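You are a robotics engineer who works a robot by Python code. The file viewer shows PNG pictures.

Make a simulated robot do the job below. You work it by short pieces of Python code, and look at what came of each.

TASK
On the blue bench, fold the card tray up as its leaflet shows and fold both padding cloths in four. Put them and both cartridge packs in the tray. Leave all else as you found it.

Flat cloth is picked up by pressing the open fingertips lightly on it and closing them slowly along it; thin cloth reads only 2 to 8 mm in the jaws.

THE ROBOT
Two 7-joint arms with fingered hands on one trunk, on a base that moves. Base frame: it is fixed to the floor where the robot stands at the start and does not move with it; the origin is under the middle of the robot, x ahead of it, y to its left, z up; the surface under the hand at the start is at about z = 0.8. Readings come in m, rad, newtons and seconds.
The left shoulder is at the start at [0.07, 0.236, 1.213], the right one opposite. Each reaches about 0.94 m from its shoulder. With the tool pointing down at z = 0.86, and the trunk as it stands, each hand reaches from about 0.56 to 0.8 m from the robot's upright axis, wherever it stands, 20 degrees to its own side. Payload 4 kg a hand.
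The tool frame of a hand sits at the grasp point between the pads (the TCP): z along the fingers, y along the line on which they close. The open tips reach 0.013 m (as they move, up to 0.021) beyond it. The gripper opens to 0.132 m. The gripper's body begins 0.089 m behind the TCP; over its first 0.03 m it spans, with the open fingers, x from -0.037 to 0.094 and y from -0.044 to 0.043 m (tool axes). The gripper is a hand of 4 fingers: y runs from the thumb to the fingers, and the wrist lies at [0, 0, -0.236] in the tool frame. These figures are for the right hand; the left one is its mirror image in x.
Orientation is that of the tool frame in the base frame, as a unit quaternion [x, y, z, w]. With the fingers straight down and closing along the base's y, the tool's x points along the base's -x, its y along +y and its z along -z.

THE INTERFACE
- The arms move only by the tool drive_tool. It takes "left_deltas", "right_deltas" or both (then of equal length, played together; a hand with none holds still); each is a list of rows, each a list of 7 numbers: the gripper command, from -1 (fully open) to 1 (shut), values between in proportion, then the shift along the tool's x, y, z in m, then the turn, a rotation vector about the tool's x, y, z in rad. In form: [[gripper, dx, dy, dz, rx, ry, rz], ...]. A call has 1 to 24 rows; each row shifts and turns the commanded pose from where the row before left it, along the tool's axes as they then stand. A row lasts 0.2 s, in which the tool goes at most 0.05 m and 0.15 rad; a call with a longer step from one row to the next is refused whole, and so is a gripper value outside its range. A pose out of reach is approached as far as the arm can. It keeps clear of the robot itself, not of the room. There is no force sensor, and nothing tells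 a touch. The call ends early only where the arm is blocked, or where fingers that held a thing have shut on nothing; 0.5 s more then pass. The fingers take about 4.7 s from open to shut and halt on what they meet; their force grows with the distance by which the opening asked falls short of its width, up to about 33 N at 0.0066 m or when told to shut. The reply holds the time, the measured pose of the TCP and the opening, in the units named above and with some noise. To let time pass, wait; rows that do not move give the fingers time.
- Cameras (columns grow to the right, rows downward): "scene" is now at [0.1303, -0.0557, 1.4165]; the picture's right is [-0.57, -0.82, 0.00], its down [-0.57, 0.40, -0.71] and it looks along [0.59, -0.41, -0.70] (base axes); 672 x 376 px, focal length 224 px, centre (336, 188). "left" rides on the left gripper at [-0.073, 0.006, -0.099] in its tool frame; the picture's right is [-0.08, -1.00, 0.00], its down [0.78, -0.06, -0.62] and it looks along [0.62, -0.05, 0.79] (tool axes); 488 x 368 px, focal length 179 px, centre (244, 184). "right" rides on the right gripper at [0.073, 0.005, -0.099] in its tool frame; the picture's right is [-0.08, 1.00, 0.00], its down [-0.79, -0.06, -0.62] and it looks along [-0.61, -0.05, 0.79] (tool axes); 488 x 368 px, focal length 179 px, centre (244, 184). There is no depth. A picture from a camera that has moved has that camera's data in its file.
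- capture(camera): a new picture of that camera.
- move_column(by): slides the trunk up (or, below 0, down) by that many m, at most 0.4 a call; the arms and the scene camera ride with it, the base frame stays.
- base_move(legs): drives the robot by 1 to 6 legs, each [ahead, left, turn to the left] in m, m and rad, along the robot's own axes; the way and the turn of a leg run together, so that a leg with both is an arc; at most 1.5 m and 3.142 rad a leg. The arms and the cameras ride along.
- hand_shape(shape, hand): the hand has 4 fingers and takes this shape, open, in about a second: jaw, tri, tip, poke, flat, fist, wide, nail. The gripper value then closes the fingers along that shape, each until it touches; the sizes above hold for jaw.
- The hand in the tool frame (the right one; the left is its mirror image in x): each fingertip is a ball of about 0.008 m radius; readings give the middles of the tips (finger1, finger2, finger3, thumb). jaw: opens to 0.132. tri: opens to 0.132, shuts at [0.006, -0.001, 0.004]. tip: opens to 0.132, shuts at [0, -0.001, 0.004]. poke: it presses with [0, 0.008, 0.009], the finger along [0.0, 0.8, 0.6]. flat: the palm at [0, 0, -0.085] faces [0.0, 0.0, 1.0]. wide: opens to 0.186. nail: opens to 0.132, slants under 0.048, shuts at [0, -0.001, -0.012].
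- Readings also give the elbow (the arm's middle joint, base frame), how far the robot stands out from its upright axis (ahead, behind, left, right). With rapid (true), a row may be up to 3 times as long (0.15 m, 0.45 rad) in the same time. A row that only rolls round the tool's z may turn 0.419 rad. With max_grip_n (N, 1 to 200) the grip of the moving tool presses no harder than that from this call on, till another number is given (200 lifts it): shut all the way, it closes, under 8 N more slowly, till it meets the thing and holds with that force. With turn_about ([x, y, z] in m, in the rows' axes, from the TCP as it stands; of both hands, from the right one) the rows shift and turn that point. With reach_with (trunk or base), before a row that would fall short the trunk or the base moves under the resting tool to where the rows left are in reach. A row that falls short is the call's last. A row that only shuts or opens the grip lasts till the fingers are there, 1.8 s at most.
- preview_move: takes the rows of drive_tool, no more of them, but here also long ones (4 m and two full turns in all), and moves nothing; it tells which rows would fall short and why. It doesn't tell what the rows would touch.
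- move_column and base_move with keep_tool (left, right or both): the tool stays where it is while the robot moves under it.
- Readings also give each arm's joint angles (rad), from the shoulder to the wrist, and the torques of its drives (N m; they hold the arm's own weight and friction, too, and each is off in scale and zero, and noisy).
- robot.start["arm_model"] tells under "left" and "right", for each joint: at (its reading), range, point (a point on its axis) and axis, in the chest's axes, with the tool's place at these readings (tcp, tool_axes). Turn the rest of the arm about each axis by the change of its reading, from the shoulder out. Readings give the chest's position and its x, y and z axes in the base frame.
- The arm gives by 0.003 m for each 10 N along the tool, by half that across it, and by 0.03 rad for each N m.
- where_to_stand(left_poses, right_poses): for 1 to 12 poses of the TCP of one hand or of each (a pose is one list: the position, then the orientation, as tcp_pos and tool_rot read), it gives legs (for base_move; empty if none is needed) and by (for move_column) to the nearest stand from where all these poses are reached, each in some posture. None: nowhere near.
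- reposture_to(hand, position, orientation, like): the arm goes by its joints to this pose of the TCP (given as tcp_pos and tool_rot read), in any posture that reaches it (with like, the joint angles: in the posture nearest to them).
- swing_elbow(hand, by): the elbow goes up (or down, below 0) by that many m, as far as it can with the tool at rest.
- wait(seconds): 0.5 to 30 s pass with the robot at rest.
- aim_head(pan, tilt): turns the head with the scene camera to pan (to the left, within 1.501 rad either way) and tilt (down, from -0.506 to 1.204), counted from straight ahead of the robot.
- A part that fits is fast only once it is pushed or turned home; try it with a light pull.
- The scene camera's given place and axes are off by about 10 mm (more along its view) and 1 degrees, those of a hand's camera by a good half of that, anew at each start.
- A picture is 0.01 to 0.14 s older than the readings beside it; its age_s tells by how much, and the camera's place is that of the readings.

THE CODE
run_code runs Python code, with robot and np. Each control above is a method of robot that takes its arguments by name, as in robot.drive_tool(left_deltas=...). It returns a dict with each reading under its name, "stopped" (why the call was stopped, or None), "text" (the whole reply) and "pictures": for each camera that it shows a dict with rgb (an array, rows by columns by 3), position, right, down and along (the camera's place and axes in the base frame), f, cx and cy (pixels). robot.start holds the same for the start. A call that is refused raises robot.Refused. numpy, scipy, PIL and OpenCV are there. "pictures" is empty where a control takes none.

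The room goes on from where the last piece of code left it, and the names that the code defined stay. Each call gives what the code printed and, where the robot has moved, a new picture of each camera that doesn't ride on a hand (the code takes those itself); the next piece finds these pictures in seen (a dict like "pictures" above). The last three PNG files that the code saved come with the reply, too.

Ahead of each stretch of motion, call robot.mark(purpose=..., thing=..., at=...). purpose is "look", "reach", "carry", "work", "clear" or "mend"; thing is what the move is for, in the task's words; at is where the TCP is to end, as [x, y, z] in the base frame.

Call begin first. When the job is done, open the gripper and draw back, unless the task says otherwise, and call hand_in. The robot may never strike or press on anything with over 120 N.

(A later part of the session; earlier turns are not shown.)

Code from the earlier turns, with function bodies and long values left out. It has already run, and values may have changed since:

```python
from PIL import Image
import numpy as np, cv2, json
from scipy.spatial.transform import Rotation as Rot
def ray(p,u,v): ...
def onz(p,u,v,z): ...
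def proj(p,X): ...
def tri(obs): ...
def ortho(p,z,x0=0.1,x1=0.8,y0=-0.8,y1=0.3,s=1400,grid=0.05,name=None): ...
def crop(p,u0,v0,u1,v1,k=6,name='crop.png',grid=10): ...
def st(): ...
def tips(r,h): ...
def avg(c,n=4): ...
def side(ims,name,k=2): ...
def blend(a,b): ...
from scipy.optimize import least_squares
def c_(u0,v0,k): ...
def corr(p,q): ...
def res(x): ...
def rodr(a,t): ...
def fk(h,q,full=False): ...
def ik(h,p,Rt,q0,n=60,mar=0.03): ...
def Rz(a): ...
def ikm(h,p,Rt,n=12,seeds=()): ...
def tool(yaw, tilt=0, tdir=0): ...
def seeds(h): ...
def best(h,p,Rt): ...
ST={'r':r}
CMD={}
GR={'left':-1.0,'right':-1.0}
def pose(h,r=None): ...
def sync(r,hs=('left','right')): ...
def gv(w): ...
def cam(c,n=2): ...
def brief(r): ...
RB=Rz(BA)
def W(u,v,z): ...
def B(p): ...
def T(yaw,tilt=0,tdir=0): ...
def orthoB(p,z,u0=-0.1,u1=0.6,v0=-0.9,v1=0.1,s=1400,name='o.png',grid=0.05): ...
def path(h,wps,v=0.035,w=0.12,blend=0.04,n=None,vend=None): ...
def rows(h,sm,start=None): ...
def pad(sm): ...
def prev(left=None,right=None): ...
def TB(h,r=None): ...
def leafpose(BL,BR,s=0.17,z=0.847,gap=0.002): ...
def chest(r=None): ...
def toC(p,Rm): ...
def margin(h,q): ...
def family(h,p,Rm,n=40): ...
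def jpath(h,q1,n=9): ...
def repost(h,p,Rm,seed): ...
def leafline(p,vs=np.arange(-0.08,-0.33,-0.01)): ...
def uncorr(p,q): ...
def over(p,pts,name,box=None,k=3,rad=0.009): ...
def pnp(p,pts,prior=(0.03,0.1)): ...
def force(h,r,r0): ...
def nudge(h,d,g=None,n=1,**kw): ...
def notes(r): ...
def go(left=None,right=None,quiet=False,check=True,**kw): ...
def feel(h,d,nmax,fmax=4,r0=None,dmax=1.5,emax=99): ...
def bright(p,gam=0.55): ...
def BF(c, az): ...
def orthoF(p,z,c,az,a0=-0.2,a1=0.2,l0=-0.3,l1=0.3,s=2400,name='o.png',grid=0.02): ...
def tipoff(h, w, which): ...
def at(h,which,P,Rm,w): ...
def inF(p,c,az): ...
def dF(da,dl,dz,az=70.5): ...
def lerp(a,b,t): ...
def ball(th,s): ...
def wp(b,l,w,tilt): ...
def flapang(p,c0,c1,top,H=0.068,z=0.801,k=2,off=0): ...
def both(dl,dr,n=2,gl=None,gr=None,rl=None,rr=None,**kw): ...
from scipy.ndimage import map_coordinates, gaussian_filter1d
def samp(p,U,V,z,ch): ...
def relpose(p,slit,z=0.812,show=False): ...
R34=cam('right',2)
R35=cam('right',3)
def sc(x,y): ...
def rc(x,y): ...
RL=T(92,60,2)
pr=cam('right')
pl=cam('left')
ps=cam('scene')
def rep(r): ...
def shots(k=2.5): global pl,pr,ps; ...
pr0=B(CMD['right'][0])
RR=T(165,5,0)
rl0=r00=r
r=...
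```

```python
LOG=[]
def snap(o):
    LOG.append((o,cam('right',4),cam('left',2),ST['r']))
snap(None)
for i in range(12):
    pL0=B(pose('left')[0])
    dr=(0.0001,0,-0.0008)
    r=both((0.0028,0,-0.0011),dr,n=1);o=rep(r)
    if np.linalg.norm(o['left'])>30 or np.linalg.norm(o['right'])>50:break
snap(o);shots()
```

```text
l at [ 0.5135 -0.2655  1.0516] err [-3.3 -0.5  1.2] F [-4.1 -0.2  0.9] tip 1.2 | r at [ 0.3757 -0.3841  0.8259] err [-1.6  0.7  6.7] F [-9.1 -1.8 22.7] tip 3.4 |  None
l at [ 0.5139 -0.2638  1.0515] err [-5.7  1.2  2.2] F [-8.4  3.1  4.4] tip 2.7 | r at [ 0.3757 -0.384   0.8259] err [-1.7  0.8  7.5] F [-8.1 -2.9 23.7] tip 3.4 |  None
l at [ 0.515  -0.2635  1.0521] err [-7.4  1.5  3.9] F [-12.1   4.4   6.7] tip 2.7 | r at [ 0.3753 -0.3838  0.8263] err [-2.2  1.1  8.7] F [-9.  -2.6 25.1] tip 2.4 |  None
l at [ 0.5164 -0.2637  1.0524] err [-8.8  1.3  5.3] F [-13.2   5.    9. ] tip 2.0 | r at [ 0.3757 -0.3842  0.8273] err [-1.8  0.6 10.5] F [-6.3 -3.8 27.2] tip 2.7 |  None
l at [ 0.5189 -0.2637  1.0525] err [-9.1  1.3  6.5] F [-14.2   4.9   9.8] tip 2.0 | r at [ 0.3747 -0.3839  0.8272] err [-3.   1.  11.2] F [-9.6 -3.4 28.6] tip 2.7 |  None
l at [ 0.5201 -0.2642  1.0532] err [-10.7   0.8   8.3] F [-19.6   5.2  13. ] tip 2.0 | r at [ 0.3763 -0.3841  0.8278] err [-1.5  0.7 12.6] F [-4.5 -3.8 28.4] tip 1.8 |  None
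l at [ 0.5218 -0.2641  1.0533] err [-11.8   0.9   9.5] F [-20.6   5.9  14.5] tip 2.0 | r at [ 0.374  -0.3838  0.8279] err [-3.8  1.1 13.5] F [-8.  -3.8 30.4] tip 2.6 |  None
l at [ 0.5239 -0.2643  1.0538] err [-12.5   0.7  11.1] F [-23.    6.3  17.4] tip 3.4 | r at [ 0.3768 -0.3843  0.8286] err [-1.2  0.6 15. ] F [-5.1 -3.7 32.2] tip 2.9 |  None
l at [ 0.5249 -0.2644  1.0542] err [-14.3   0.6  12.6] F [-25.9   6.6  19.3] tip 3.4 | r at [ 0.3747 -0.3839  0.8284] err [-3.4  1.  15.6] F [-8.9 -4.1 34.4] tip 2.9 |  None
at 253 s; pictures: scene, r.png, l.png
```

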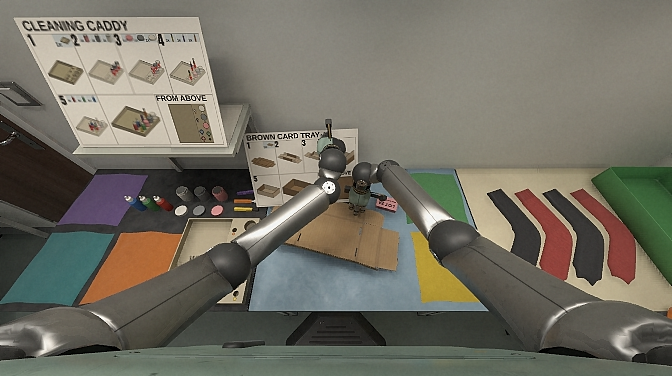

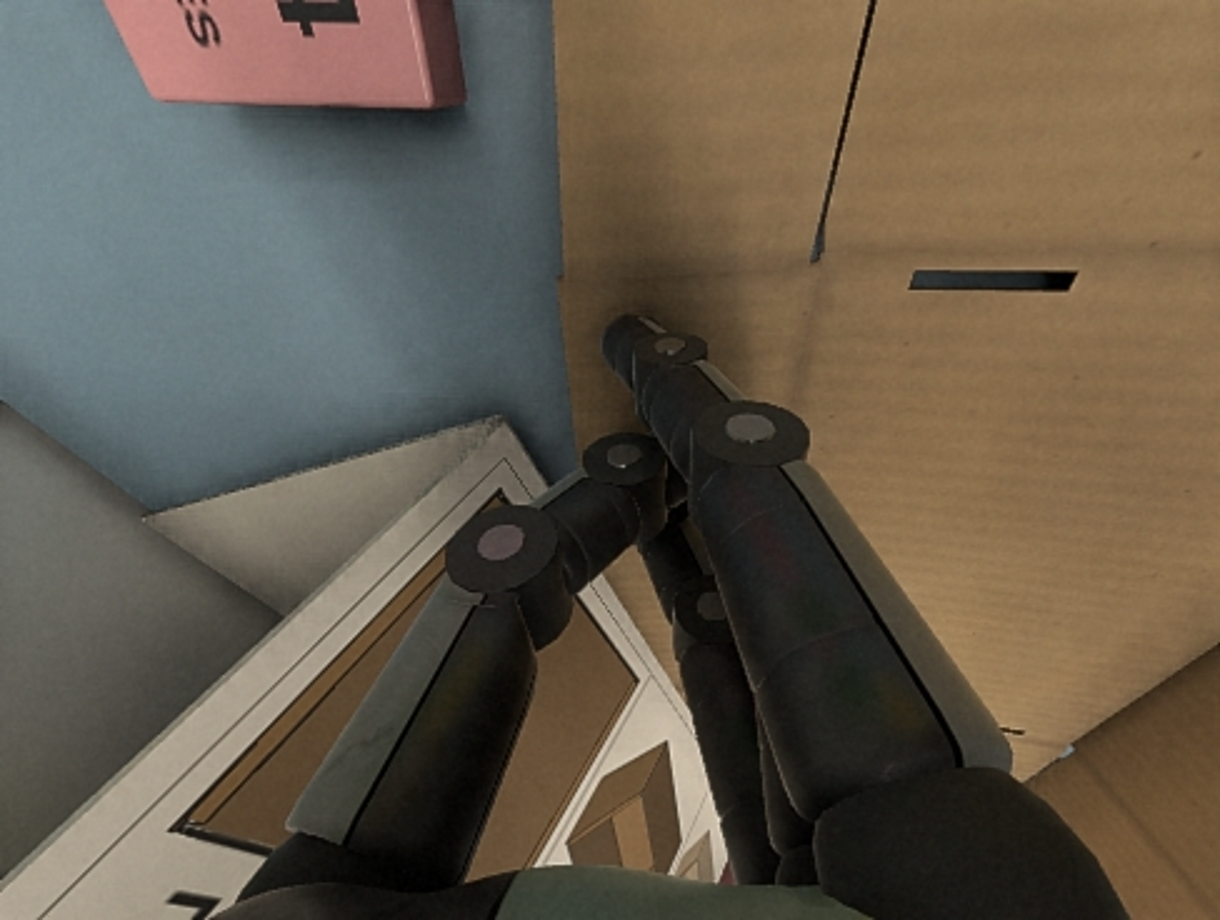

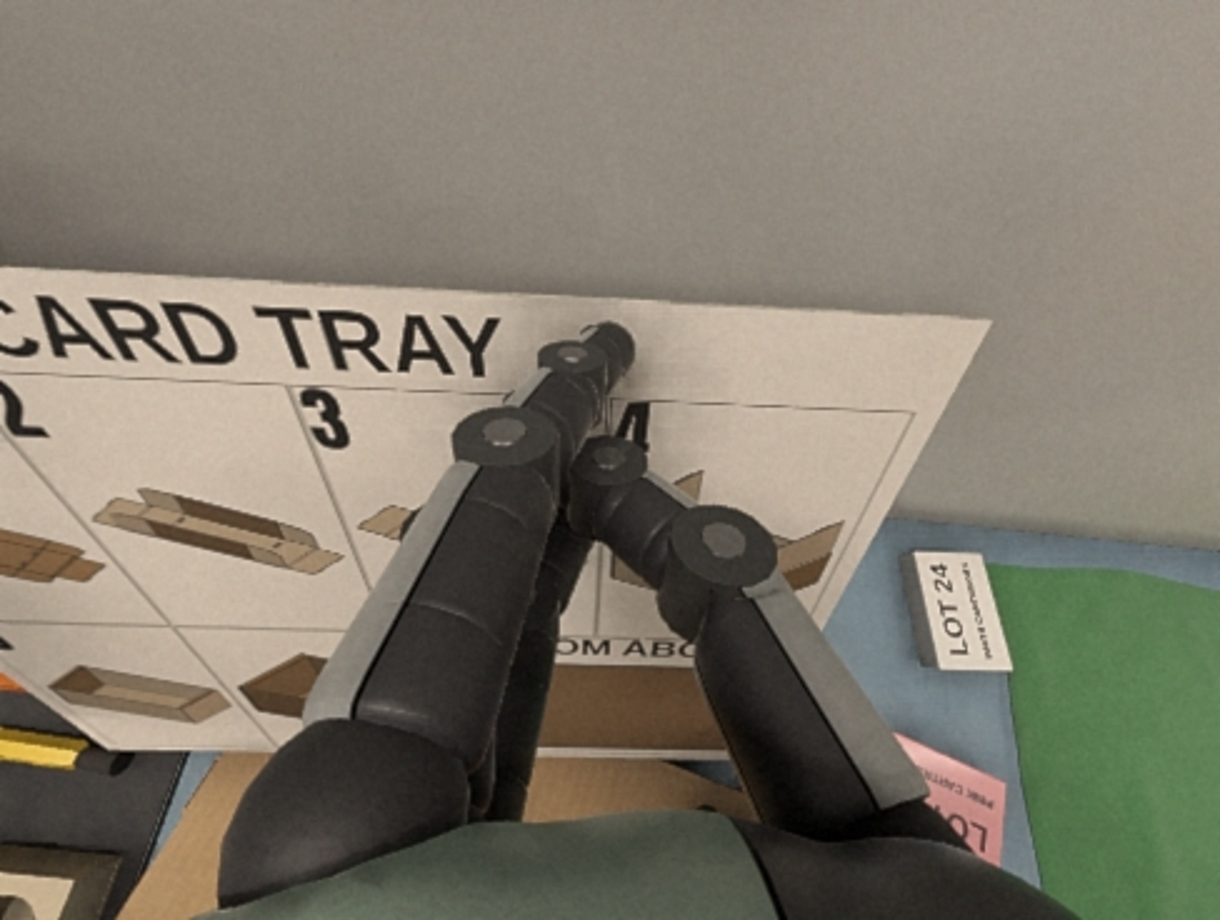

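```python
import cv2
def warpfit(pa,pb,X,mode='6'):
    """X: world points (in state a) on one rigid body; find the rigid motion that maps its look in pa to pb"""
    ga=cv2.GaussianBlur(np.log(pa['rgb'].astype(np.float32).mean(2)+8),(0,0),0.8);gb=cv2.GaussianBlur(np.log(pb['rgb'].astype(np.float32).mean(2)+8),(0,0),0.8)
    x=np.zeros(6);c0=X.mean(0)
    for sg in (3,1.5,0.01):
        A_=cv2.GaussianBlur(ga,(0,0),sg);B_=cv2.GaussianBlur(gb,(0,0),sg)
        A_=A_-cv2.GaussianBlur(A_,(0,0),6);B_=B_-cv2.GaussianBlur(B_,(0,0),6)
        ua=proj(pa,X);va=map_coordinates(A_,[ua[:,1]-.5,ua[:,0]-.5],order=1)
        def f(x):
            Y=(X-c0)@Rot.from_rotvec(x[3:]).as_matrix().T+c0+x[:3];ub=proj(pb,Y)
            return map_coordinates(B_,[ub[:,1]-.5,ub[:,0]-.5],order=1)-va
        s=least_squares(f,x,x_scale=[1e-3]*3+[1e-2]*3,diff_step=None,loss='soft_l1',f_scale=0.03,jac=lambda x:np.stack([(f(x+e)-f(x-e))/(2*e.sum()) for e in np.diag([1e-4]*3+[1e-3]*3)],1));x=s.x
    cov=np.linalg.pinv(s.jac.T@s.jac)*np.mean(s.fun**2)*6
    return (lambda P:(np.atleast_2d(P)-c0)@Rot.from_rotvec(x[3:]).as_matrix().T+c0+x[:3]),x,np.sqrt(np.diag(cov)),np.sqrt(np.mean(s.fun**2))/va.std()
def polypts(p,poly,plane,k=2.5):
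    m=np.zeros(p['rgb'].shape[:2],np.uint8)
    for q in poly: cv2.fillPoly(m,[np.round(np.array(q)/k).astype(np.int32)],1)
    vv,uu=np.nonzero(m);P0,n=plane;o=np.array(p['position'])
    d=np.array(p['along'])+np.outer((uu+.5-p['cx'])/p['f'],p['right'])+np.outer((vv+.5-p['cy'])/p['f'],p['down'])
    return o+d*(((P0-o)@n)/(d@n))[:,None]
pa,pb=LOG[0][1],LOG[1][1]
cor=onz(pa,512/2.5,411/2.5,0.803);nb=RB@np.array([-0.866*np.cos(0.07),-0.866*np.sin(0.07),0.5])
Xl=polypts(pa,[[(500,425),(535,470),(470,500),(435,560),(270,830),(120,915),(30,915),(290,630)],[(585,610),(660,690),(700,780),(700,860),(520,870),(545,660)]],(cor,nb))
Xw=polypts(pa,[[(550,240),(850,230),(835,300),(720,300),(590,300),(590,400),(560,400)]],(np.array([0,0,0.803]),np.array([0,0,1.])))
Xb=polypts(pa,[[(100,20),(420,20),(420,120),(140,115)]],(np.array([0,0,0.822]),np.array([0,0,1.])))
Xs=polypts(pa,[[(880,220),(1120,220),(1120,320),(880,320)]],(np.array([0,0,0.803]),np.array([0,0,1.])))
notch=onz(pa,566/2.5,277/2.5,0.803);slit=onz(pa,821/2.5,265/2.5,0.803)
for nm,X in (('leaf',Xl),('wall',Xw),('pack',Xb),('slot',Xs)):
    g,x,sd,q=warpfit(pa,pb,X)
    print(nm,len(X),'rot deg',np.round(np.degrees(RB.T@x[3:]),2),'sd',np.round(sd[:3]*1000,2),np.round(np.degrees(sd[3:]),2),'q',round(q,2))
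    for k,P in (('cor',cor),('notch',notch),('slit',slit),('cen',X.mean(0))): print('   ',k,np.round(RB.T@(g(P)[0]-P)*1000,2))
```

```text
leaf 13767 rot deg [-0.27  3.27  0.04] sd [0.14 0.07 0.03] [0.03 0.08 0.04] q 0.33
    cor [-0.79 -1.72  9.85]
    notch [-0.71 -1.74 11.92]
    slit [-0.62 -1.78 15.29]
    cen [ 3.   -1.38  7.43]
wall 3729 rot deg [ 1.73 -3.46  0.39] sd [0.1  0.08 0.23] [1.02 0.67 0.22] q 0.43
    cor [ 0.35 -0.04  6.45]
    notch [ 0.67 -0.22  3.44]
    slit [ 0.64 -0.59  0.3 ]
    cen [ 0.63 -0.39  2.13]
pack 4831 rot deg [-1.04 -0.1   0.11] sd [0.06 0.04 0.1 ] [0.38 0.28 0.04] q 0.15
    cor [ 0.31 -0.59 -2.15]
    notch [ 0.37 -0.65 -1.61]
    slit [ 0.34 -0.76 -2.02]
    cen [ 0.44 -0.24 -0.59]
slot 3977 rot deg [5.57 1.77 0.56] sd [0.44 0.61 1.04] [2.43 1.37 0.32] q 0.39
    cor [ 0.9   0.73 -2.75]
    notch [ 1.19  0.51 -4.94]
    slit [ 1.07 -0.26 -1.4 ]
    cen [ 0.97 -0.78  1.29]
at 253 s; pictures: none, as the robot has not moved
```

```python
for i in range(5):
    pL0=B(pose('left')[0])
    r=both((0.0026,0,-0.0004),(0.0001,0,-0.001),n=1);o=rep(r)
    el=np.linalg.norm(pose('left')[0]-CMD['left'][0]);er=np.linalg.norm(pose('right')[0]-CMD['right'][0])
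    if max(el,er)>0.0225 or B(pose('left')[0])[0]-pL0[0]>0.004:break
snap(o);shots()
pb=LOG[-1][1]
for nm,X in (('leaf',Xl),('wall',Xw)):
    g,x,sd,q=warpfit(pa,pb,X)
    print(nm,len(X),'rot deg',np.round(np.degrees(RB.T@x[3:]),2),'q',round(q,2),[ (k,np.round(RB.T@(g(P)[0]-P)*1000,1)) for k,P in (('cor',cor),('notch',notch),('slit',slit))])
```

```text
l at [ 0.5264 -0.266   1.0541] err [-15.4  -1.   12.9] F [-26.2   4.5  18.3] tip 3.4 | r at [ 0.3737 -0.3836  0.8288] err [-4.5  1.2 17. ] F [-11.7  -4.   37.1] tip 2.7 |  None
l at [ 0.5282 -0.2655  1.0545] err [-16.2  -0.5  13.7] F [-30.7   6.2  20. ] tip 4.3 | r at [ 0.3757 -0.3841  0.8302] err [-2.6  0.7 19.4] F [-10.3  -5.5  42.6] tip 2.4 |  None
l at [ 0.5295 -0.2657  1.0548] err [-17.5  -0.7  14.4] F [-32.5   6.3  20.7] tip 4.3 | r at [ 0.3744 -0.3834  0.8304] err [-4.   1.4 20.6] F [-11.5  -4.3  42.2] tip 2.4 |  None
leaf 13767 rot deg [-0.36  4.59  0.1 ] q 0.28 [('cor', array([-0.5, -2.1, 13.8])), ('notch', array([-0.4, -2.2, 16.7])), ('slit', array([-0.2, -2.3, 21.4]))]
wall 3729 rot deg [ 2.96 -5.05  0.37] q 0.45 [('cor', array([ 0.8, -0.2,  9.8])), ('notch', array([ 1.3, -0.3,  5.2])), ('slit', array([ 1.3, -0.6,  0.7]))]
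at 258 s; pictures: scene, r.png, l.png
```

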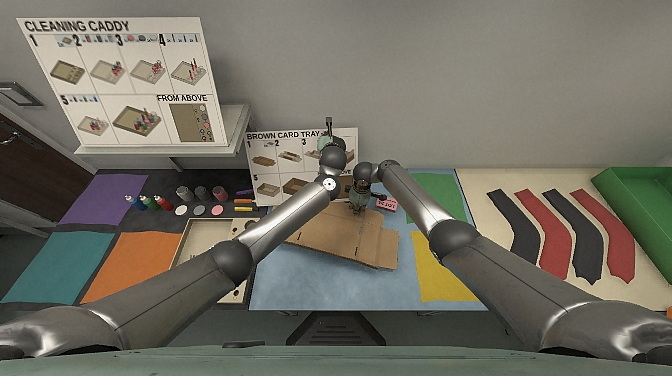

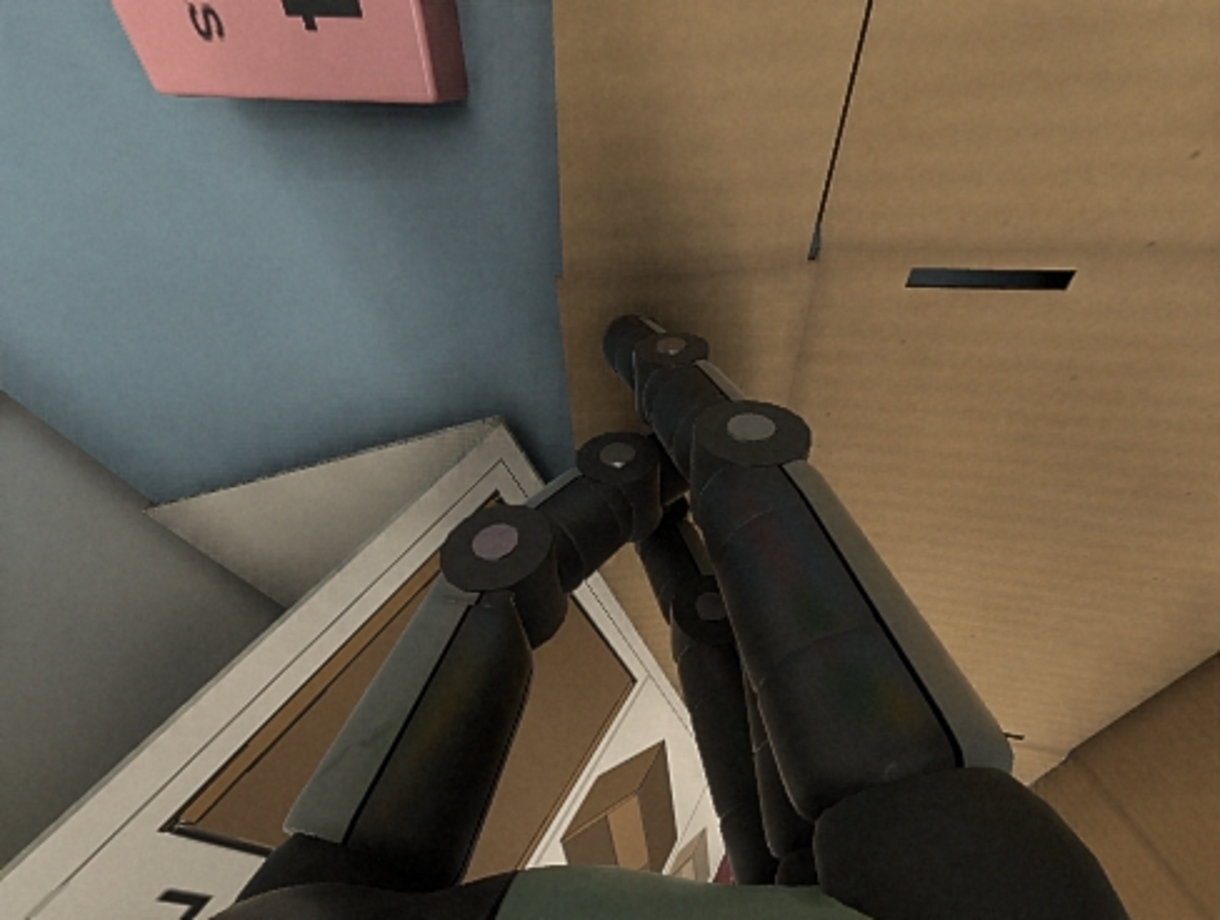

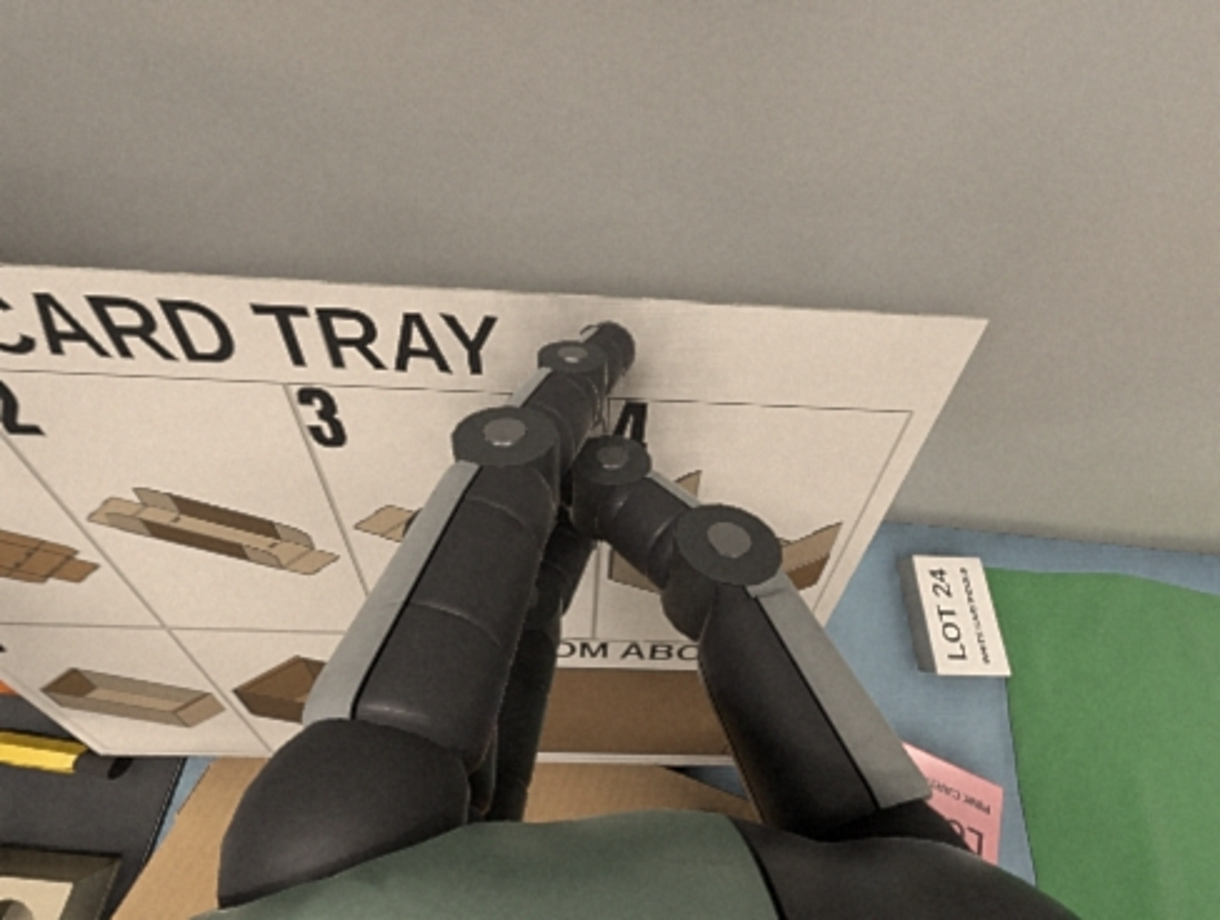

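```python
r=ST['r'];print(r['right_fingertips'],r['left_fingertips']);print(np.round(TB('right'),4))
print([ (np.round(j['range'],2).tolist()) for j in robot.start['arm_model']['left']['joints']] if 'joints' in robot.start['arm_model']['left'] else robot.start['arm_model']['left'].keys())
Image.fromarray(R35['rgb']).resize((1220,920),Image.BICUBIC).save('a.png')
Image.fromarray(R34['rgb']).resize((1220,920),Image.BICUBIC).save('b.png')
```

```text
[[0.023, 0.0086, 0.0138], [-0.0001, 0.0284, 0.0164], [-0.0223, 0.007, 0.0142], [0.0009, 0.0206, -0.0026]] [[-0.0228, 0.0084, 0.0142], [0.0005, 0.0296, 0.015], [0.0232, 0.0082, 0.0135], [0.0, 0.0231, -0.0039]]
[[ 0.3615 -0.4033  0.8152]
 [ 0.3482 -0.376   0.8121]
 [ 0.3742 -0.3598  0.8166]
 [ 0.3541 -0.3793  0.8315]]
dict_keys(['at', 'range', 'point', 'axis', 'slides', 'tcp', 'tool_axes'])
at 258 s; pictures: a.png, b.png
```

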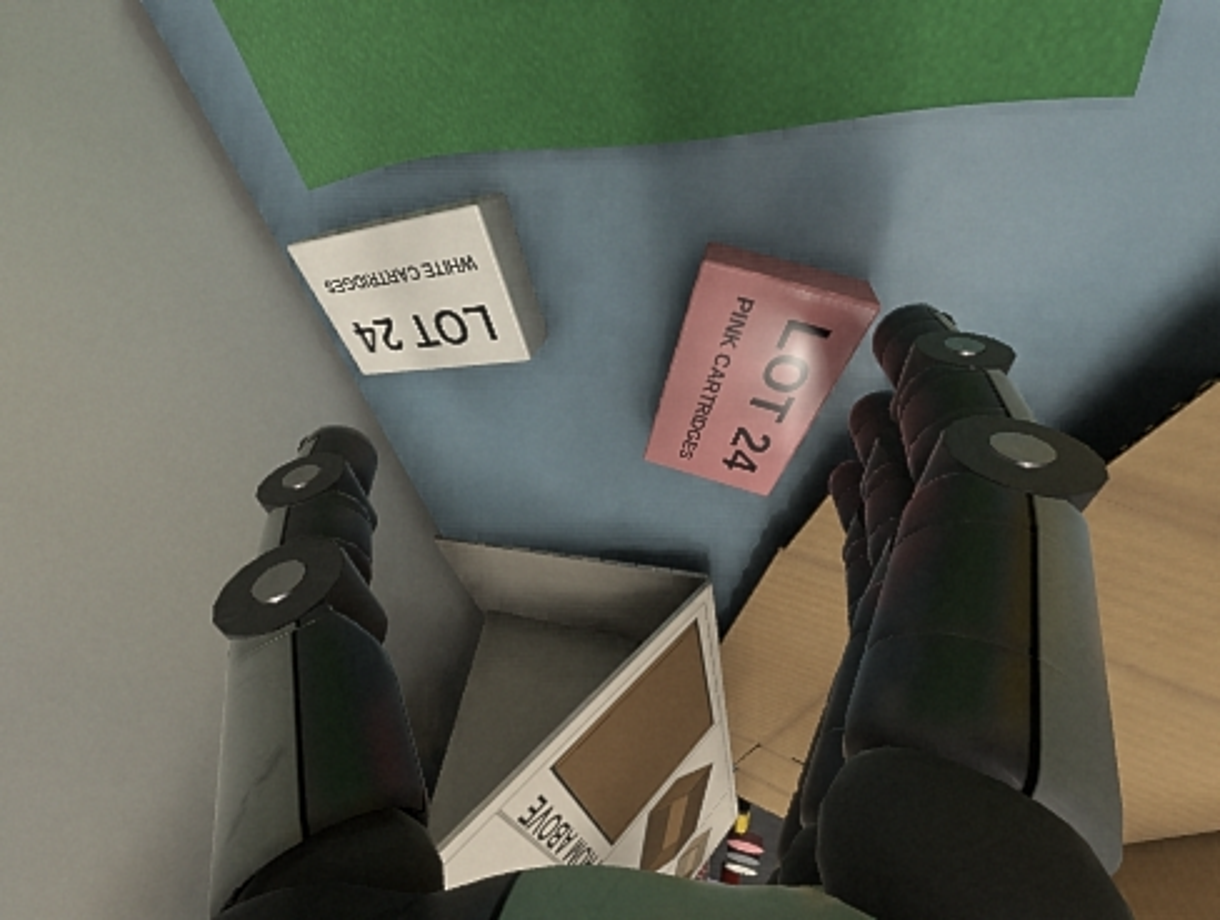

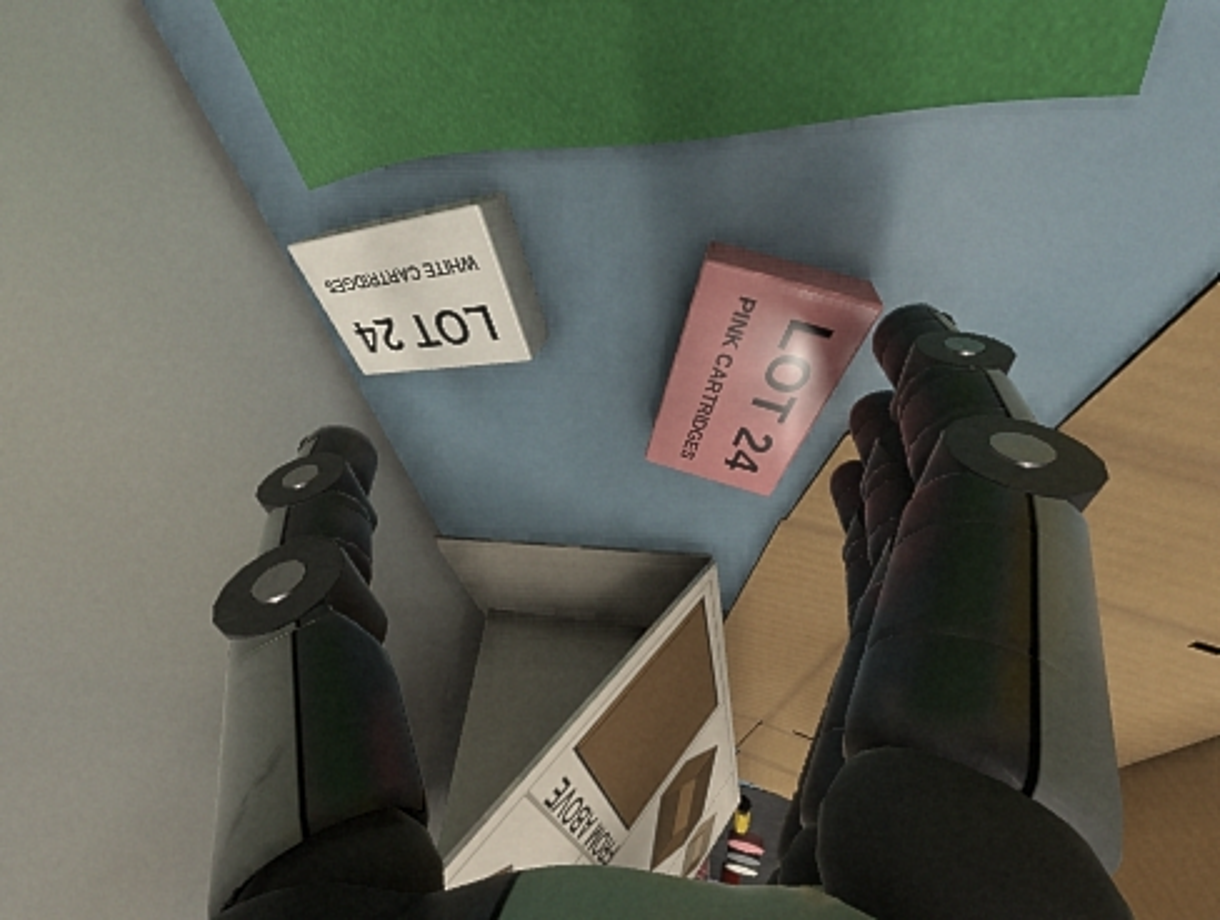

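```python
print('A from left cam',np.round(B(onz(LOG[0][2],660/2.5,733/2.5,0.806)),4),'corner',np.round(B(cor),4))
robot.mark(purpose='mend',thing='leaflet clamped on the card tray',at=W(0.372,-0.32,0.84).tolist())
RH=T(4,25,0);RP=T(4,0,0)
family('left',W(0.55,-0.345,1.041),RH,20);family('right',W(0.372,-0.32,0.81),RP,20)
pl_=B(CMD['left'][0]);pr_=B(CMD['right'][0])
r=go(left=path('left',[(W(0.485,-0.265,1.068),RL,-1.0)],n=9),right=path('right',[(W(pr_[0]-0.002,pr_[1],0.828),RR,-1.0)],n=9),quiet=True)
r=robot.hand_shape(shape='jaw',hand='left');ST['r']=r;GR['left']=-1.0
pLh=path('left',[(W(0.49,-0.30,1.10),T(48,42,0),gv(0.09)),(W(0.545,-0.345,1.10),RH,gv(0.05))],blend=0.03)
pRp=path('right',[(W(0.36,-0.37,0.845),T(150,5,0),-1.0),(W(0.355,-0.335,0.85),T(60,2,0),-1.0),(W(0.366,-0.32,0.838),RP,-1.0)],w=0.14,blend=0.02)
print(len(pLh),len(pRp))
r=go(left=pLh,right=pRp)
print(np.round(TB('left'),4),np.round(TB('right'),4))
shots()
```

```text
A from left cam [ 0.4074 -0.3122  0.806 ] corner [ 0.4075 -0.3908  0.803 ]
   [ 0.94 -0.35 -0.45  0.55  0.14 -1.16  0.49] m 0.05 elbow B [ 0.13 -0.18  1.3 ]
   [ 1.01 -0.27 -0.59  0.52 -0.29 -1.13  0.97] m 0.13 elbow B [ 0.15 -0.16  1.31]
   [ 1.18 -0.3  -0.82  0.25 -0.61 -0.9   1.37] m 0.10 elbow B [ 0.16 -0.17  1.36]
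   [ 0.58 -0.2  -0.32  0.61 -0.04 -1.23  0.34] m 0.20 elbow B [ 0.07 -0.44  1.2 ]
   [ 0.58 -0.28 -0.2   0.57  0.31 -1.19 -0.04] m 0.12 elbow B [ 0.07 -0.42  1.2 ]
   [ 0.66 -0.14 -0.44  0.53 -0.43 -1.15  0.76] m 0.26 elbow B [ 0.09 -0.46  1.21]
   [ 0.61 -0.32 -0.13  0.51  0.45 -1.15 -0.19] m 0.08 elbow B [ 0.07 -0.41  1.21]
   [ 0.69 -0.14 -0.48  0.49 -0.5  -1.12  0.84] m 0.27 elbow B [ 0.1  -0.46  1.22]
   [ 0.66 -0.36 -0.02  0.43  0.57 -1.07 -0.34] m 0.04 elbow B [ 0.08 -0.4   1.22]
   [ 0.87 -0.18 -0.73  0.16 -0.71 -0.84  1.12] m 0.13 elbow B [ 0.13 -0.44  1.26]
   [ 0.87 -0.37  0.28  0.06  0.67 -0.8  -0.48] m 0.03 elbow B [ 0.13 -0.4   1.28]
17 23
t 268.2 stopped None
left [ 0.7112 -0.2216  1.0998] err mm [-1.1 -0.3 -0.2] rot [-0.004  0.     0.001] w 0.0494 q [ 0.87 -0.23 -0.52  0.96 -0.18 -1.44  0.82] tau [16.9, -5.7, 0.17, 10.38, 0.24, 0.14, 0.0]
right [ 0.5388 -0.1683  0.8357] err mm [-0.9 -0.7 -2.3] rot [-0.003  0.003  0.004] w 0.1261 q [ 0.42 -0.17 -0.36  0.97  0.   -1.42  0.31] tau [16.05, -6.35, -0.41, 8.04, -0.23, 0.05, -0.13]
[[ 0.5769 -0.3666  1.109 ]
 [ 0.5746 -0.3431  1.1086]
 [ 0.5751 -0.3208  1.1084]
 [ 0.5149 -0.3479  1.0831]] [[ 0.3721 -0.2974  0.8218]
 [ 0.3989 -0.319   0.8214]
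 [ 0.3776 -0.343   0.8207]
 [ 0.3902 -0.3185  0.8408]]
at 268 s; pictures: scene, r.png, l.png
```

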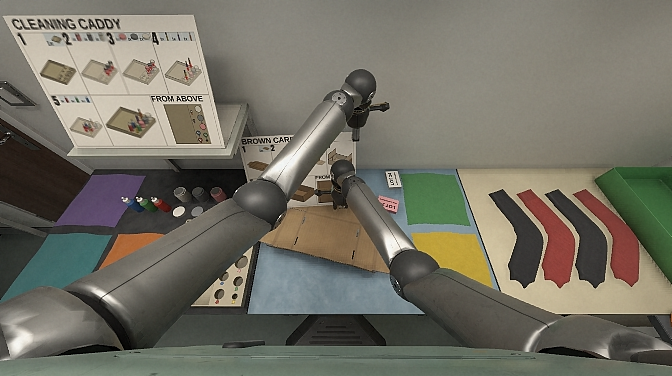

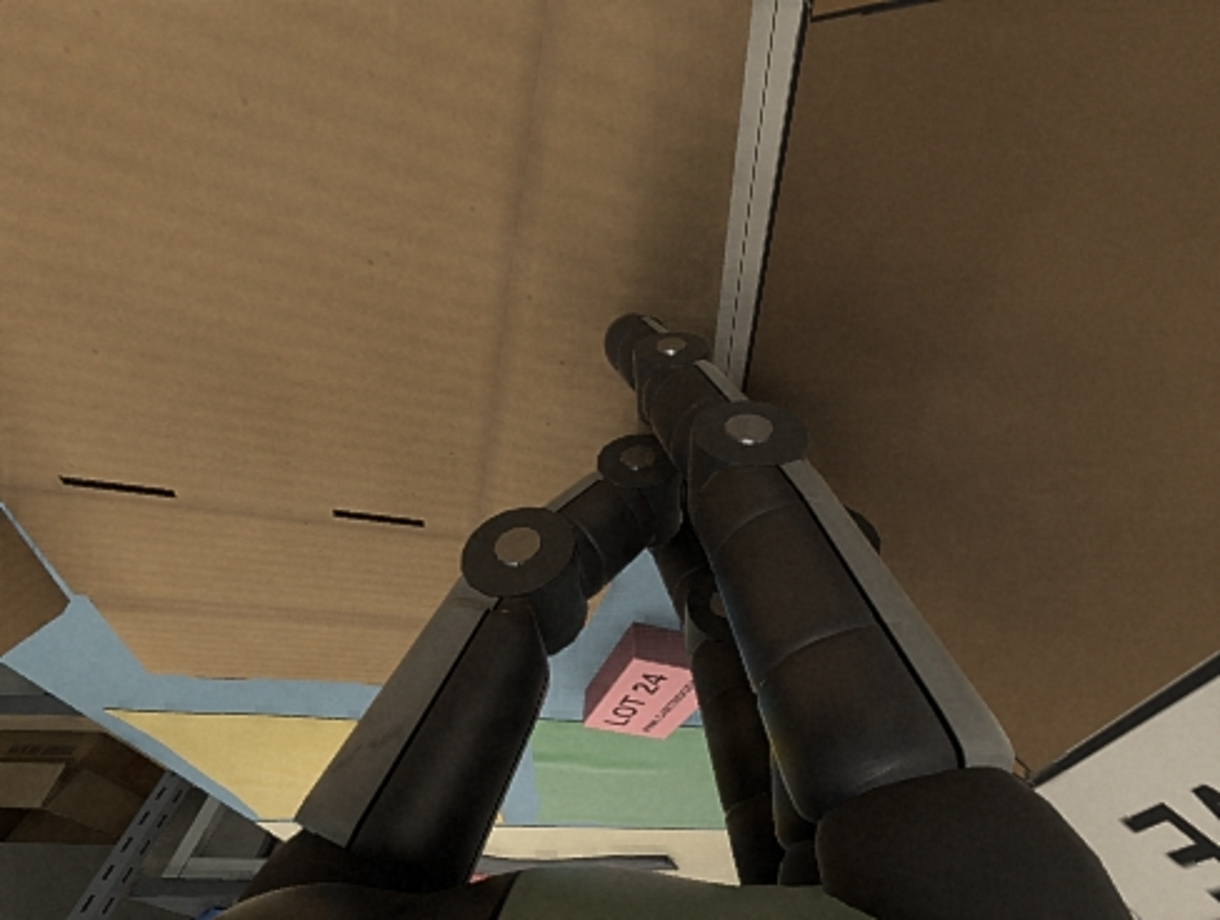

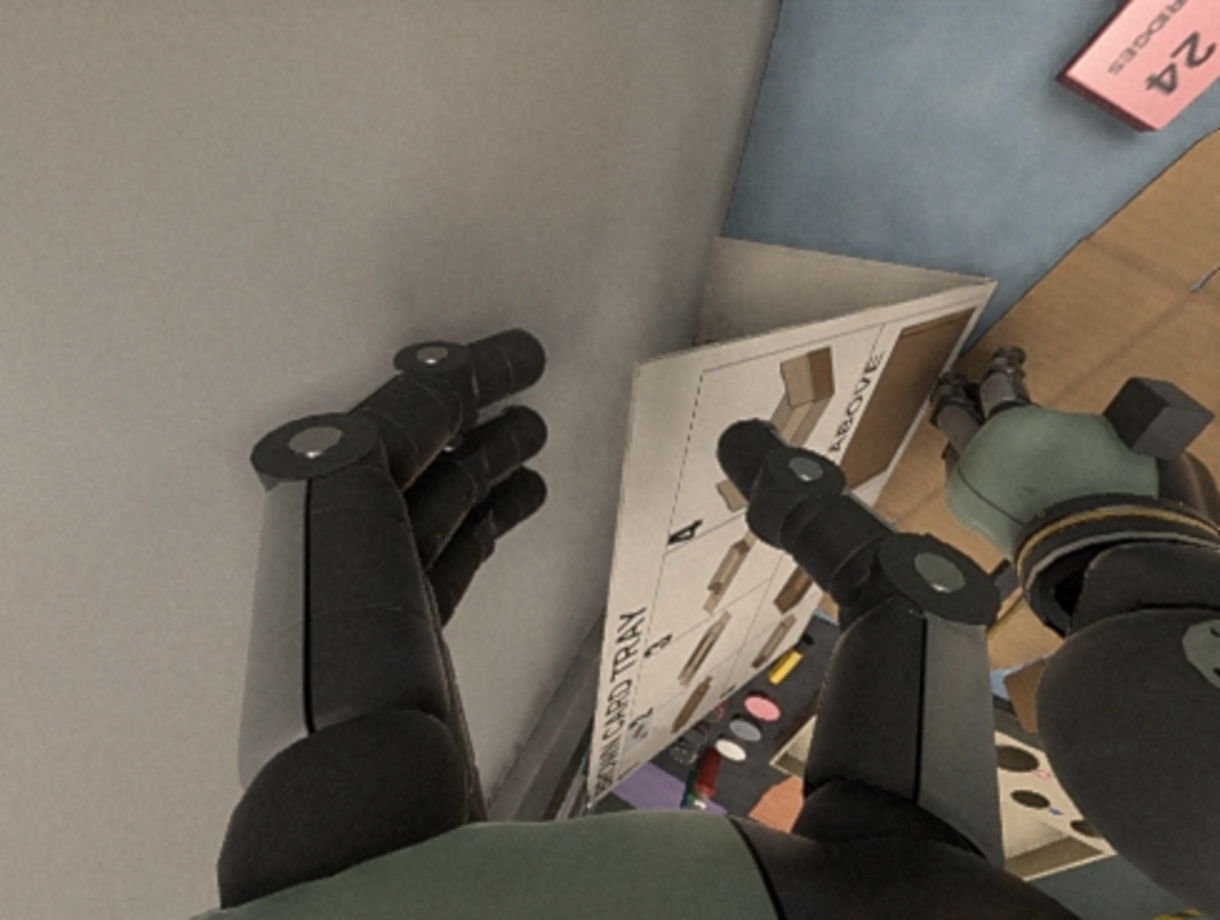

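```python
for z in (0.802,0.805):
    print(z,[np.round(B(onz(pr,x/2.5,y/2.5,z)),4) for x,y in ((753,0),(716,350),(640,547),(590,600))])
print('left cam: corner',np.round(B(onz(pl,996/2.5,281/2.5,0.803)),4),'rear',np.round(B(onz(pl,718/2.5,238/2.5,0.803)),4),'A',np.round(B(onz(pl,965/2.5,352/2.5,0.805)),4))
for z in (1.05,1.06,1.07): print('top',[np.round(B(onz(pl,x/2.5,y/2.5,z)),4) for x,y in ((637,364),(612,575))])
print('wall line',[np.round(B(onz(pl,x/2.5,y/2.5,0.803)),4) for x,y in ((780,0),(722,235))])
crop(ps,225,120,400,290,6,'c.png');
```

```text
0.802 [array([ 0.3972, -0.2311,  0.802 ]), array([ 0.3995, -0.3075,  0.802 ]), array([ 0.3779, -0.4014,  0.802 ]), array([ 0.3536, -0.4422,  0.802 ])]
0.805 [array([ 0.3966, -0.2314,  0.805 ]), array([ 0.3988, -0.3061,  0.805 ]), array([ 0.3777, -0.3978,  0.805 ]), array([ 0.354 , -0.4376,  0.805 ])]
left cam: corner [ 0.4113 -0.3634  0.803 ] rear [ 0.6    -0.3501  0.803 ] A [ 0.4037 -0.3157  0.805 ]
top [array([ 0.5641, -0.3475,  1.05  ]), array([ 0.5568, -0.2271,  1.05  ])]
top [array([ 0.5607, -0.3525,  1.06  ]), array([ 0.5539, -0.2404,  1.06  ])]
top [array([ 0.5573, -0.3575,  1.07  ]), array([ 0.551 , -0.2537,  1.07  ])]
wall line [array([ 0.5993, -0.4847,  0.803 ]), array([ 0.5975, -0.3528,  0.803 ])]
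at 268 s; pictures: c.png
```

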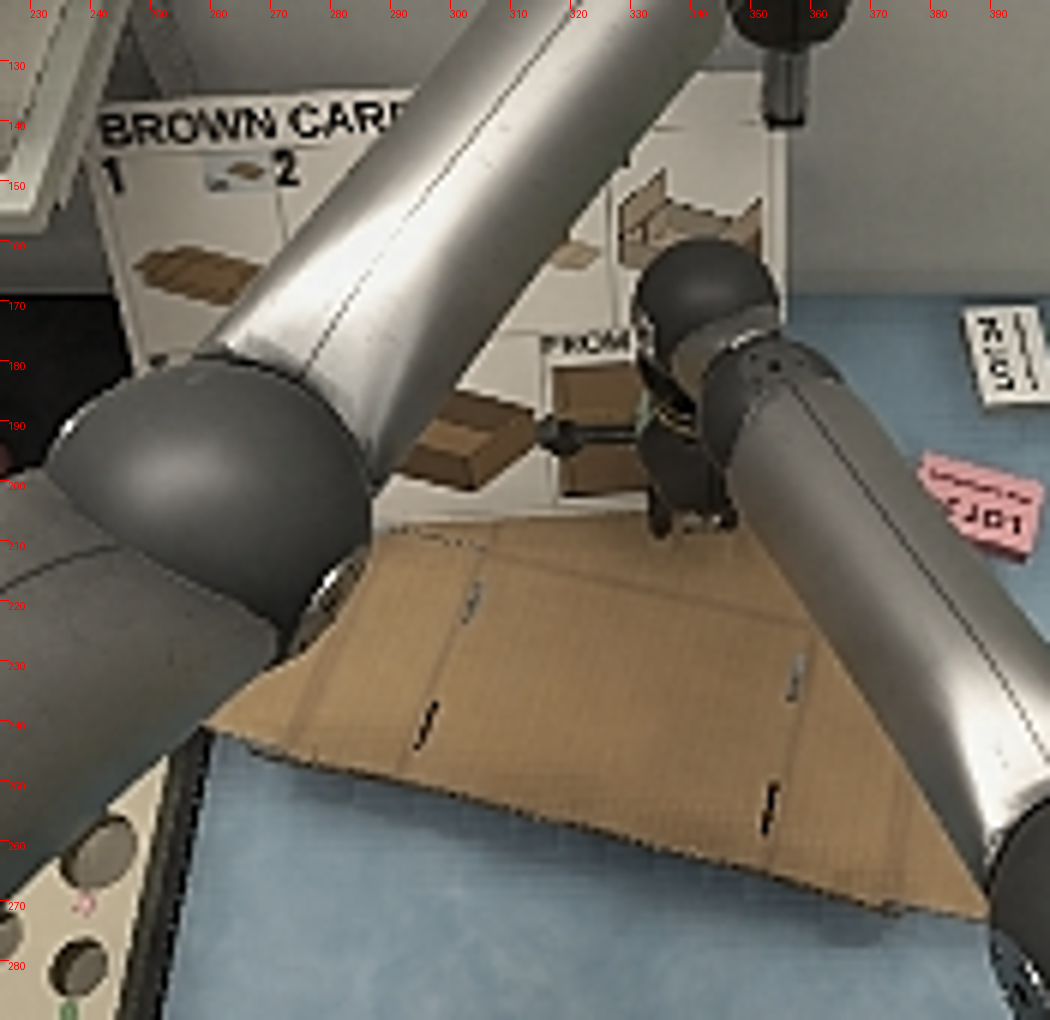

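```python
robot.mark(purpose='mend',thing='leaflet clamped on the card tray',at=W(0.549,-0.31,1.04).tolist())
r00=ST['r']
pLh=path('left',[(W(0.546,-0.312,1.085),RH,gv(0.05)),(W(0.547,-0.31,1.04),RH,gv(0.048))],blend=0.01)
pRp=path('right',[(W(0.3605,-0.323,0.832),RP,-1.0),(W(0.3605,-0.323,0.8205),RP,-1.0)],n=5)
r=go(left=pLh,right=pRp,quiet=True)
rl0=r;rep(r)
shots()
```

```text
l at [ 0.5456 -0.3096  1.0404] err [-1.4  0.4  0.4] F [0. 0. 0.] tip 0.0 | r at [ 0.3622 -0.3229  0.8239] err [1.7 0.1 3.4] F [ 0.8 -0.3 12.6] tip 3.1 |  None
at 270 s; pictures: scene, r.png, l.png
```

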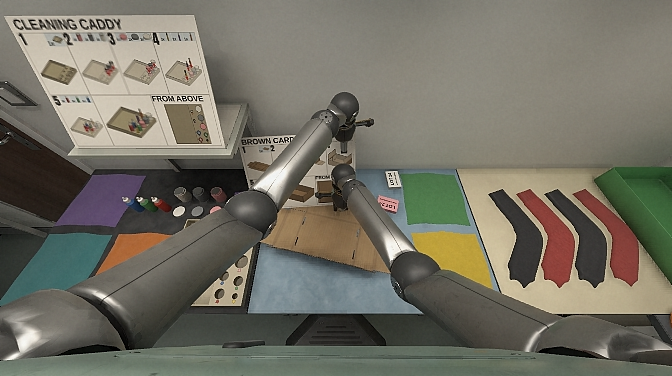

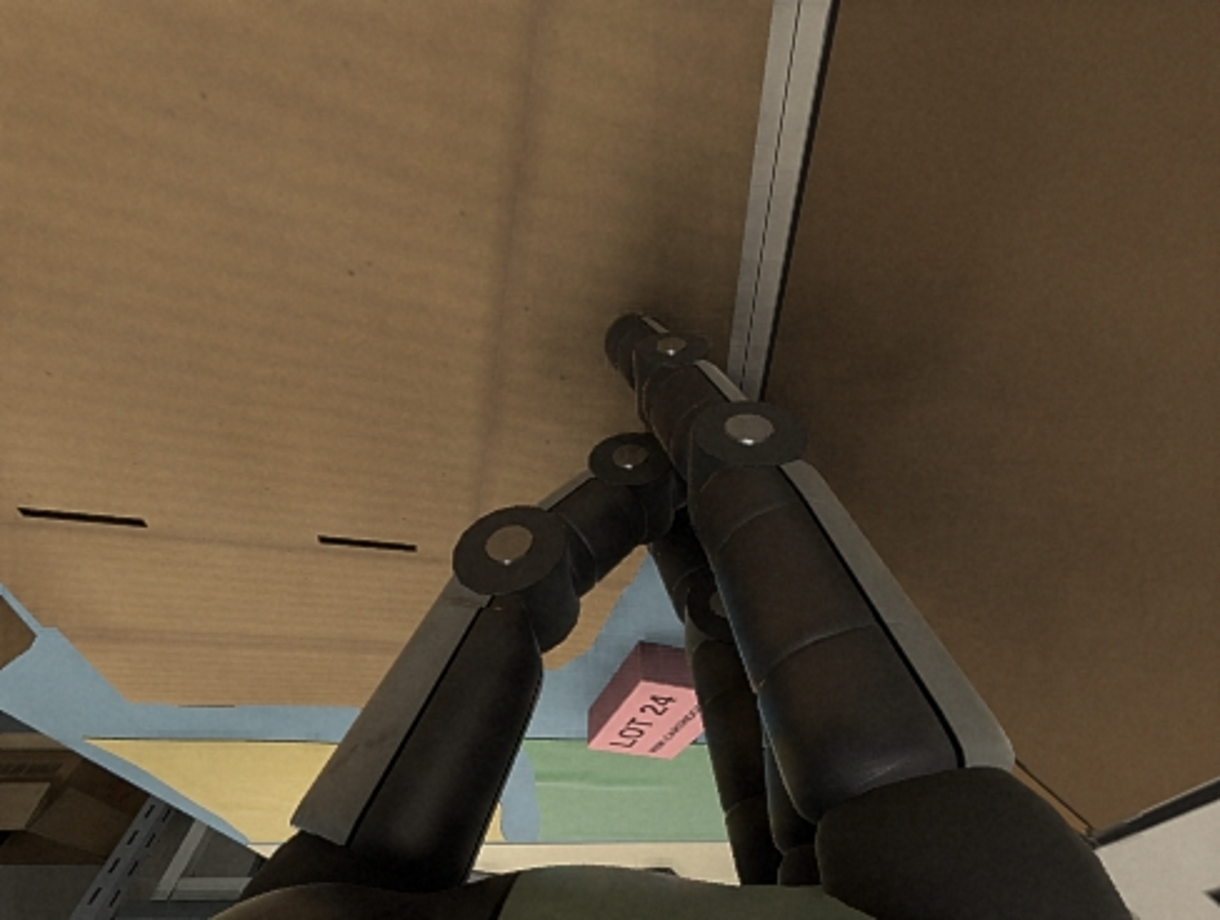

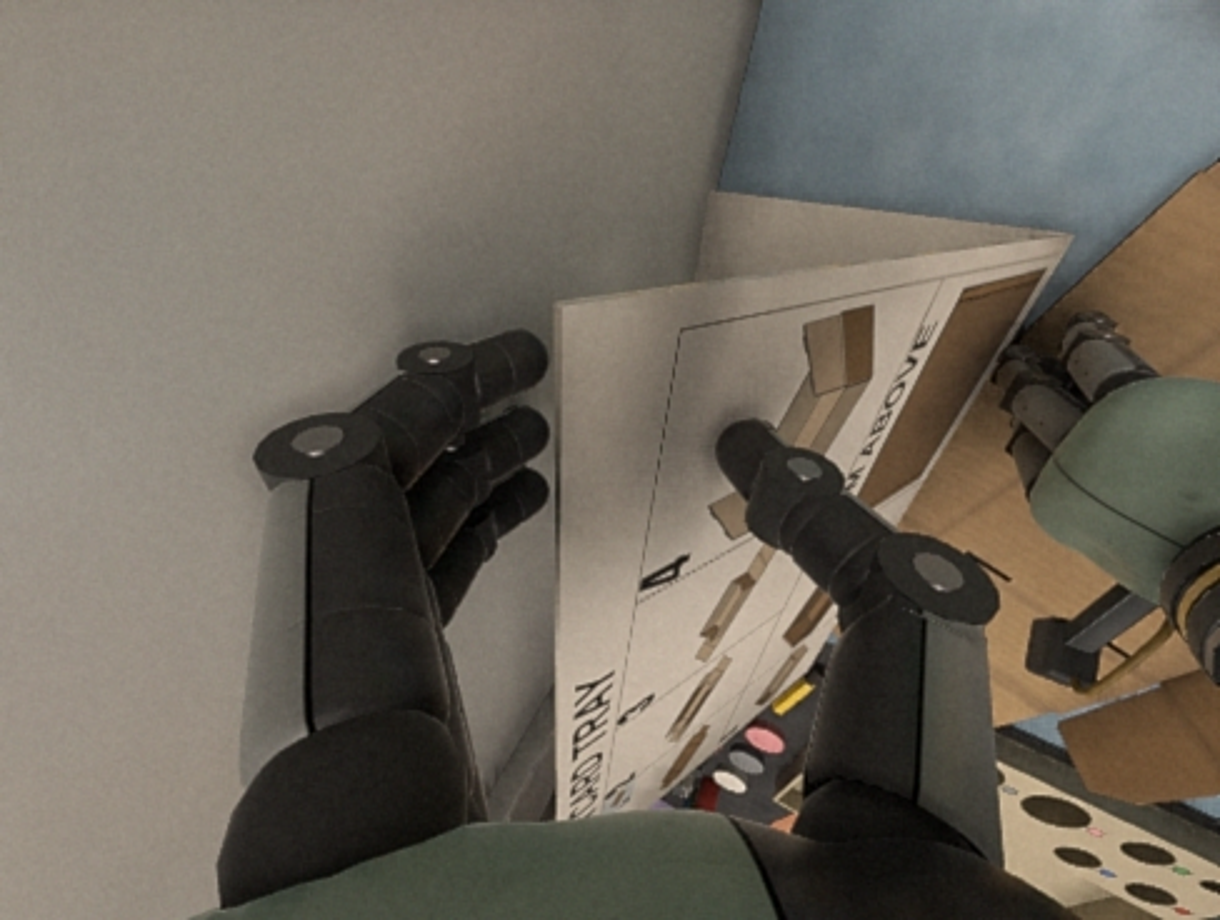

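```python
p_,R_=CMD['left']
r=go(left=path('left',[(p_+RB@np.array([-0.001,0,-0.002]),R_,0.95)],n=8),quiet=True,max_grip_n=200)
r=nudge('left',(0,0,0),g=1.0);rep(r);print(r['left_gripper_width'],r['left_fingertips'])
LOG=[];snap(None)
for i in range(6):
    r=both((-0.003,0,-0.0012),(0,0,-0.002),n=1);o=rep(r)
    el=np.linalg.norm(pose('left')[0]-CMD['left'][0]);er=np.linalg.norm(pose('right')[0]-CMD['right'][0])
    if max(el,er)>0.02:break
print(r['left_gripper_width'],r['left_fingertips'],r['right_fingertips'])
snap(o);shots()
```

```text
l at [ 0.5426 -0.3106  1.0406] err [-3.4 -0.6  2.6] F [-4.6 -1.6  2.7] tip 11.8 | r at [ 0.3608 -0.3219  0.8243] err [0.3 1.1 3.8] F [ 0.3  1.  11.8] tip 4.1 |  None
0.0294 [[-0.0224, 0.0207, 0.004], [-0.0001, 0.0216, 0.0038], [0.0232, 0.0213, 0.0047], [0.0004, -0.0217, 0.003]]
l at [ 0.5403 -0.3105  1.0384] err [-2.7 -0.5  1.6] F [-3.2 -1.7  2.9] tip 13.9 | r at [ 0.3632 -0.3219  0.8238] err [2.7 1.1 5.3] F [ 2.9  1.9 13.5] tip 5.6 |  None
l at [ 0.5382 -0.3097  1.038 ] err [-1.8  0.3  2.4] F [ 0.5 -0.8  2.4] tip 15.8 | r at [ 0.363  -0.3218  0.8239] err [2.5 1.2 7.4] F [ 0.7  1.4 18.7] tip 5.5 |  None
l at [ 0.536 -0.31   1.039] err [-1.  -0.   4.6] F [ 1.9 -0.6  5.5] tip 17.4 | r at [ 0.3636 -0.3215  0.824 ] err [3.1 1.5 9.5] F [ 0.8  0.5 23. ] tip 7.8 |  None
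l at [ 0.5336 -0.31    1.04  ] err [-0.4 -0.   6.8] F [3.3 0.2 9.2] tip 18.8 | r at [ 0.363  -0.321   0.8237] err [ 2.5  2.  11.2] F [-0.5 -1.2 26.2] tip 10.3 |  None
l at [ 0.5316 -0.3101  1.0405] err [ 0.6 -0.1  8.5] F [ 5.   0.9 11.8] tip 20.3 | r at [ 0.3648 -0.3208  0.8226] err [ 4.3  2.2 12.1] F [-1.7  0.  31.5] tip 14.2 |  None
l at [ 0.5297 -0.3105  1.0407] err [ 1.7 -0.5  9.9] F [ 9.3  2.2 13.9] tip 24.0 | r at [ 0.3633 -0.3208  0.8235] err [ 2.8  2.2 15. ] F [-5.7 -1.8 37.1] tip 9.7 |  None
0.0216 [[-0.0227, 0.0182, 0.0038], [-0.0001, 0.0166, 0.0038], [0.0226, 0.0173, 0.0043], [0.0003, -0.0095, -0.0007]] [[0.023, 0.0086, 0.0138], [-0.0001, 0.0242, 0.0158], [-0.0228, 0.0094, 0.0133], [0.0004, 0.0154, -0.0019]]
at 311 s; pictures: scene, r.png, l.png
```

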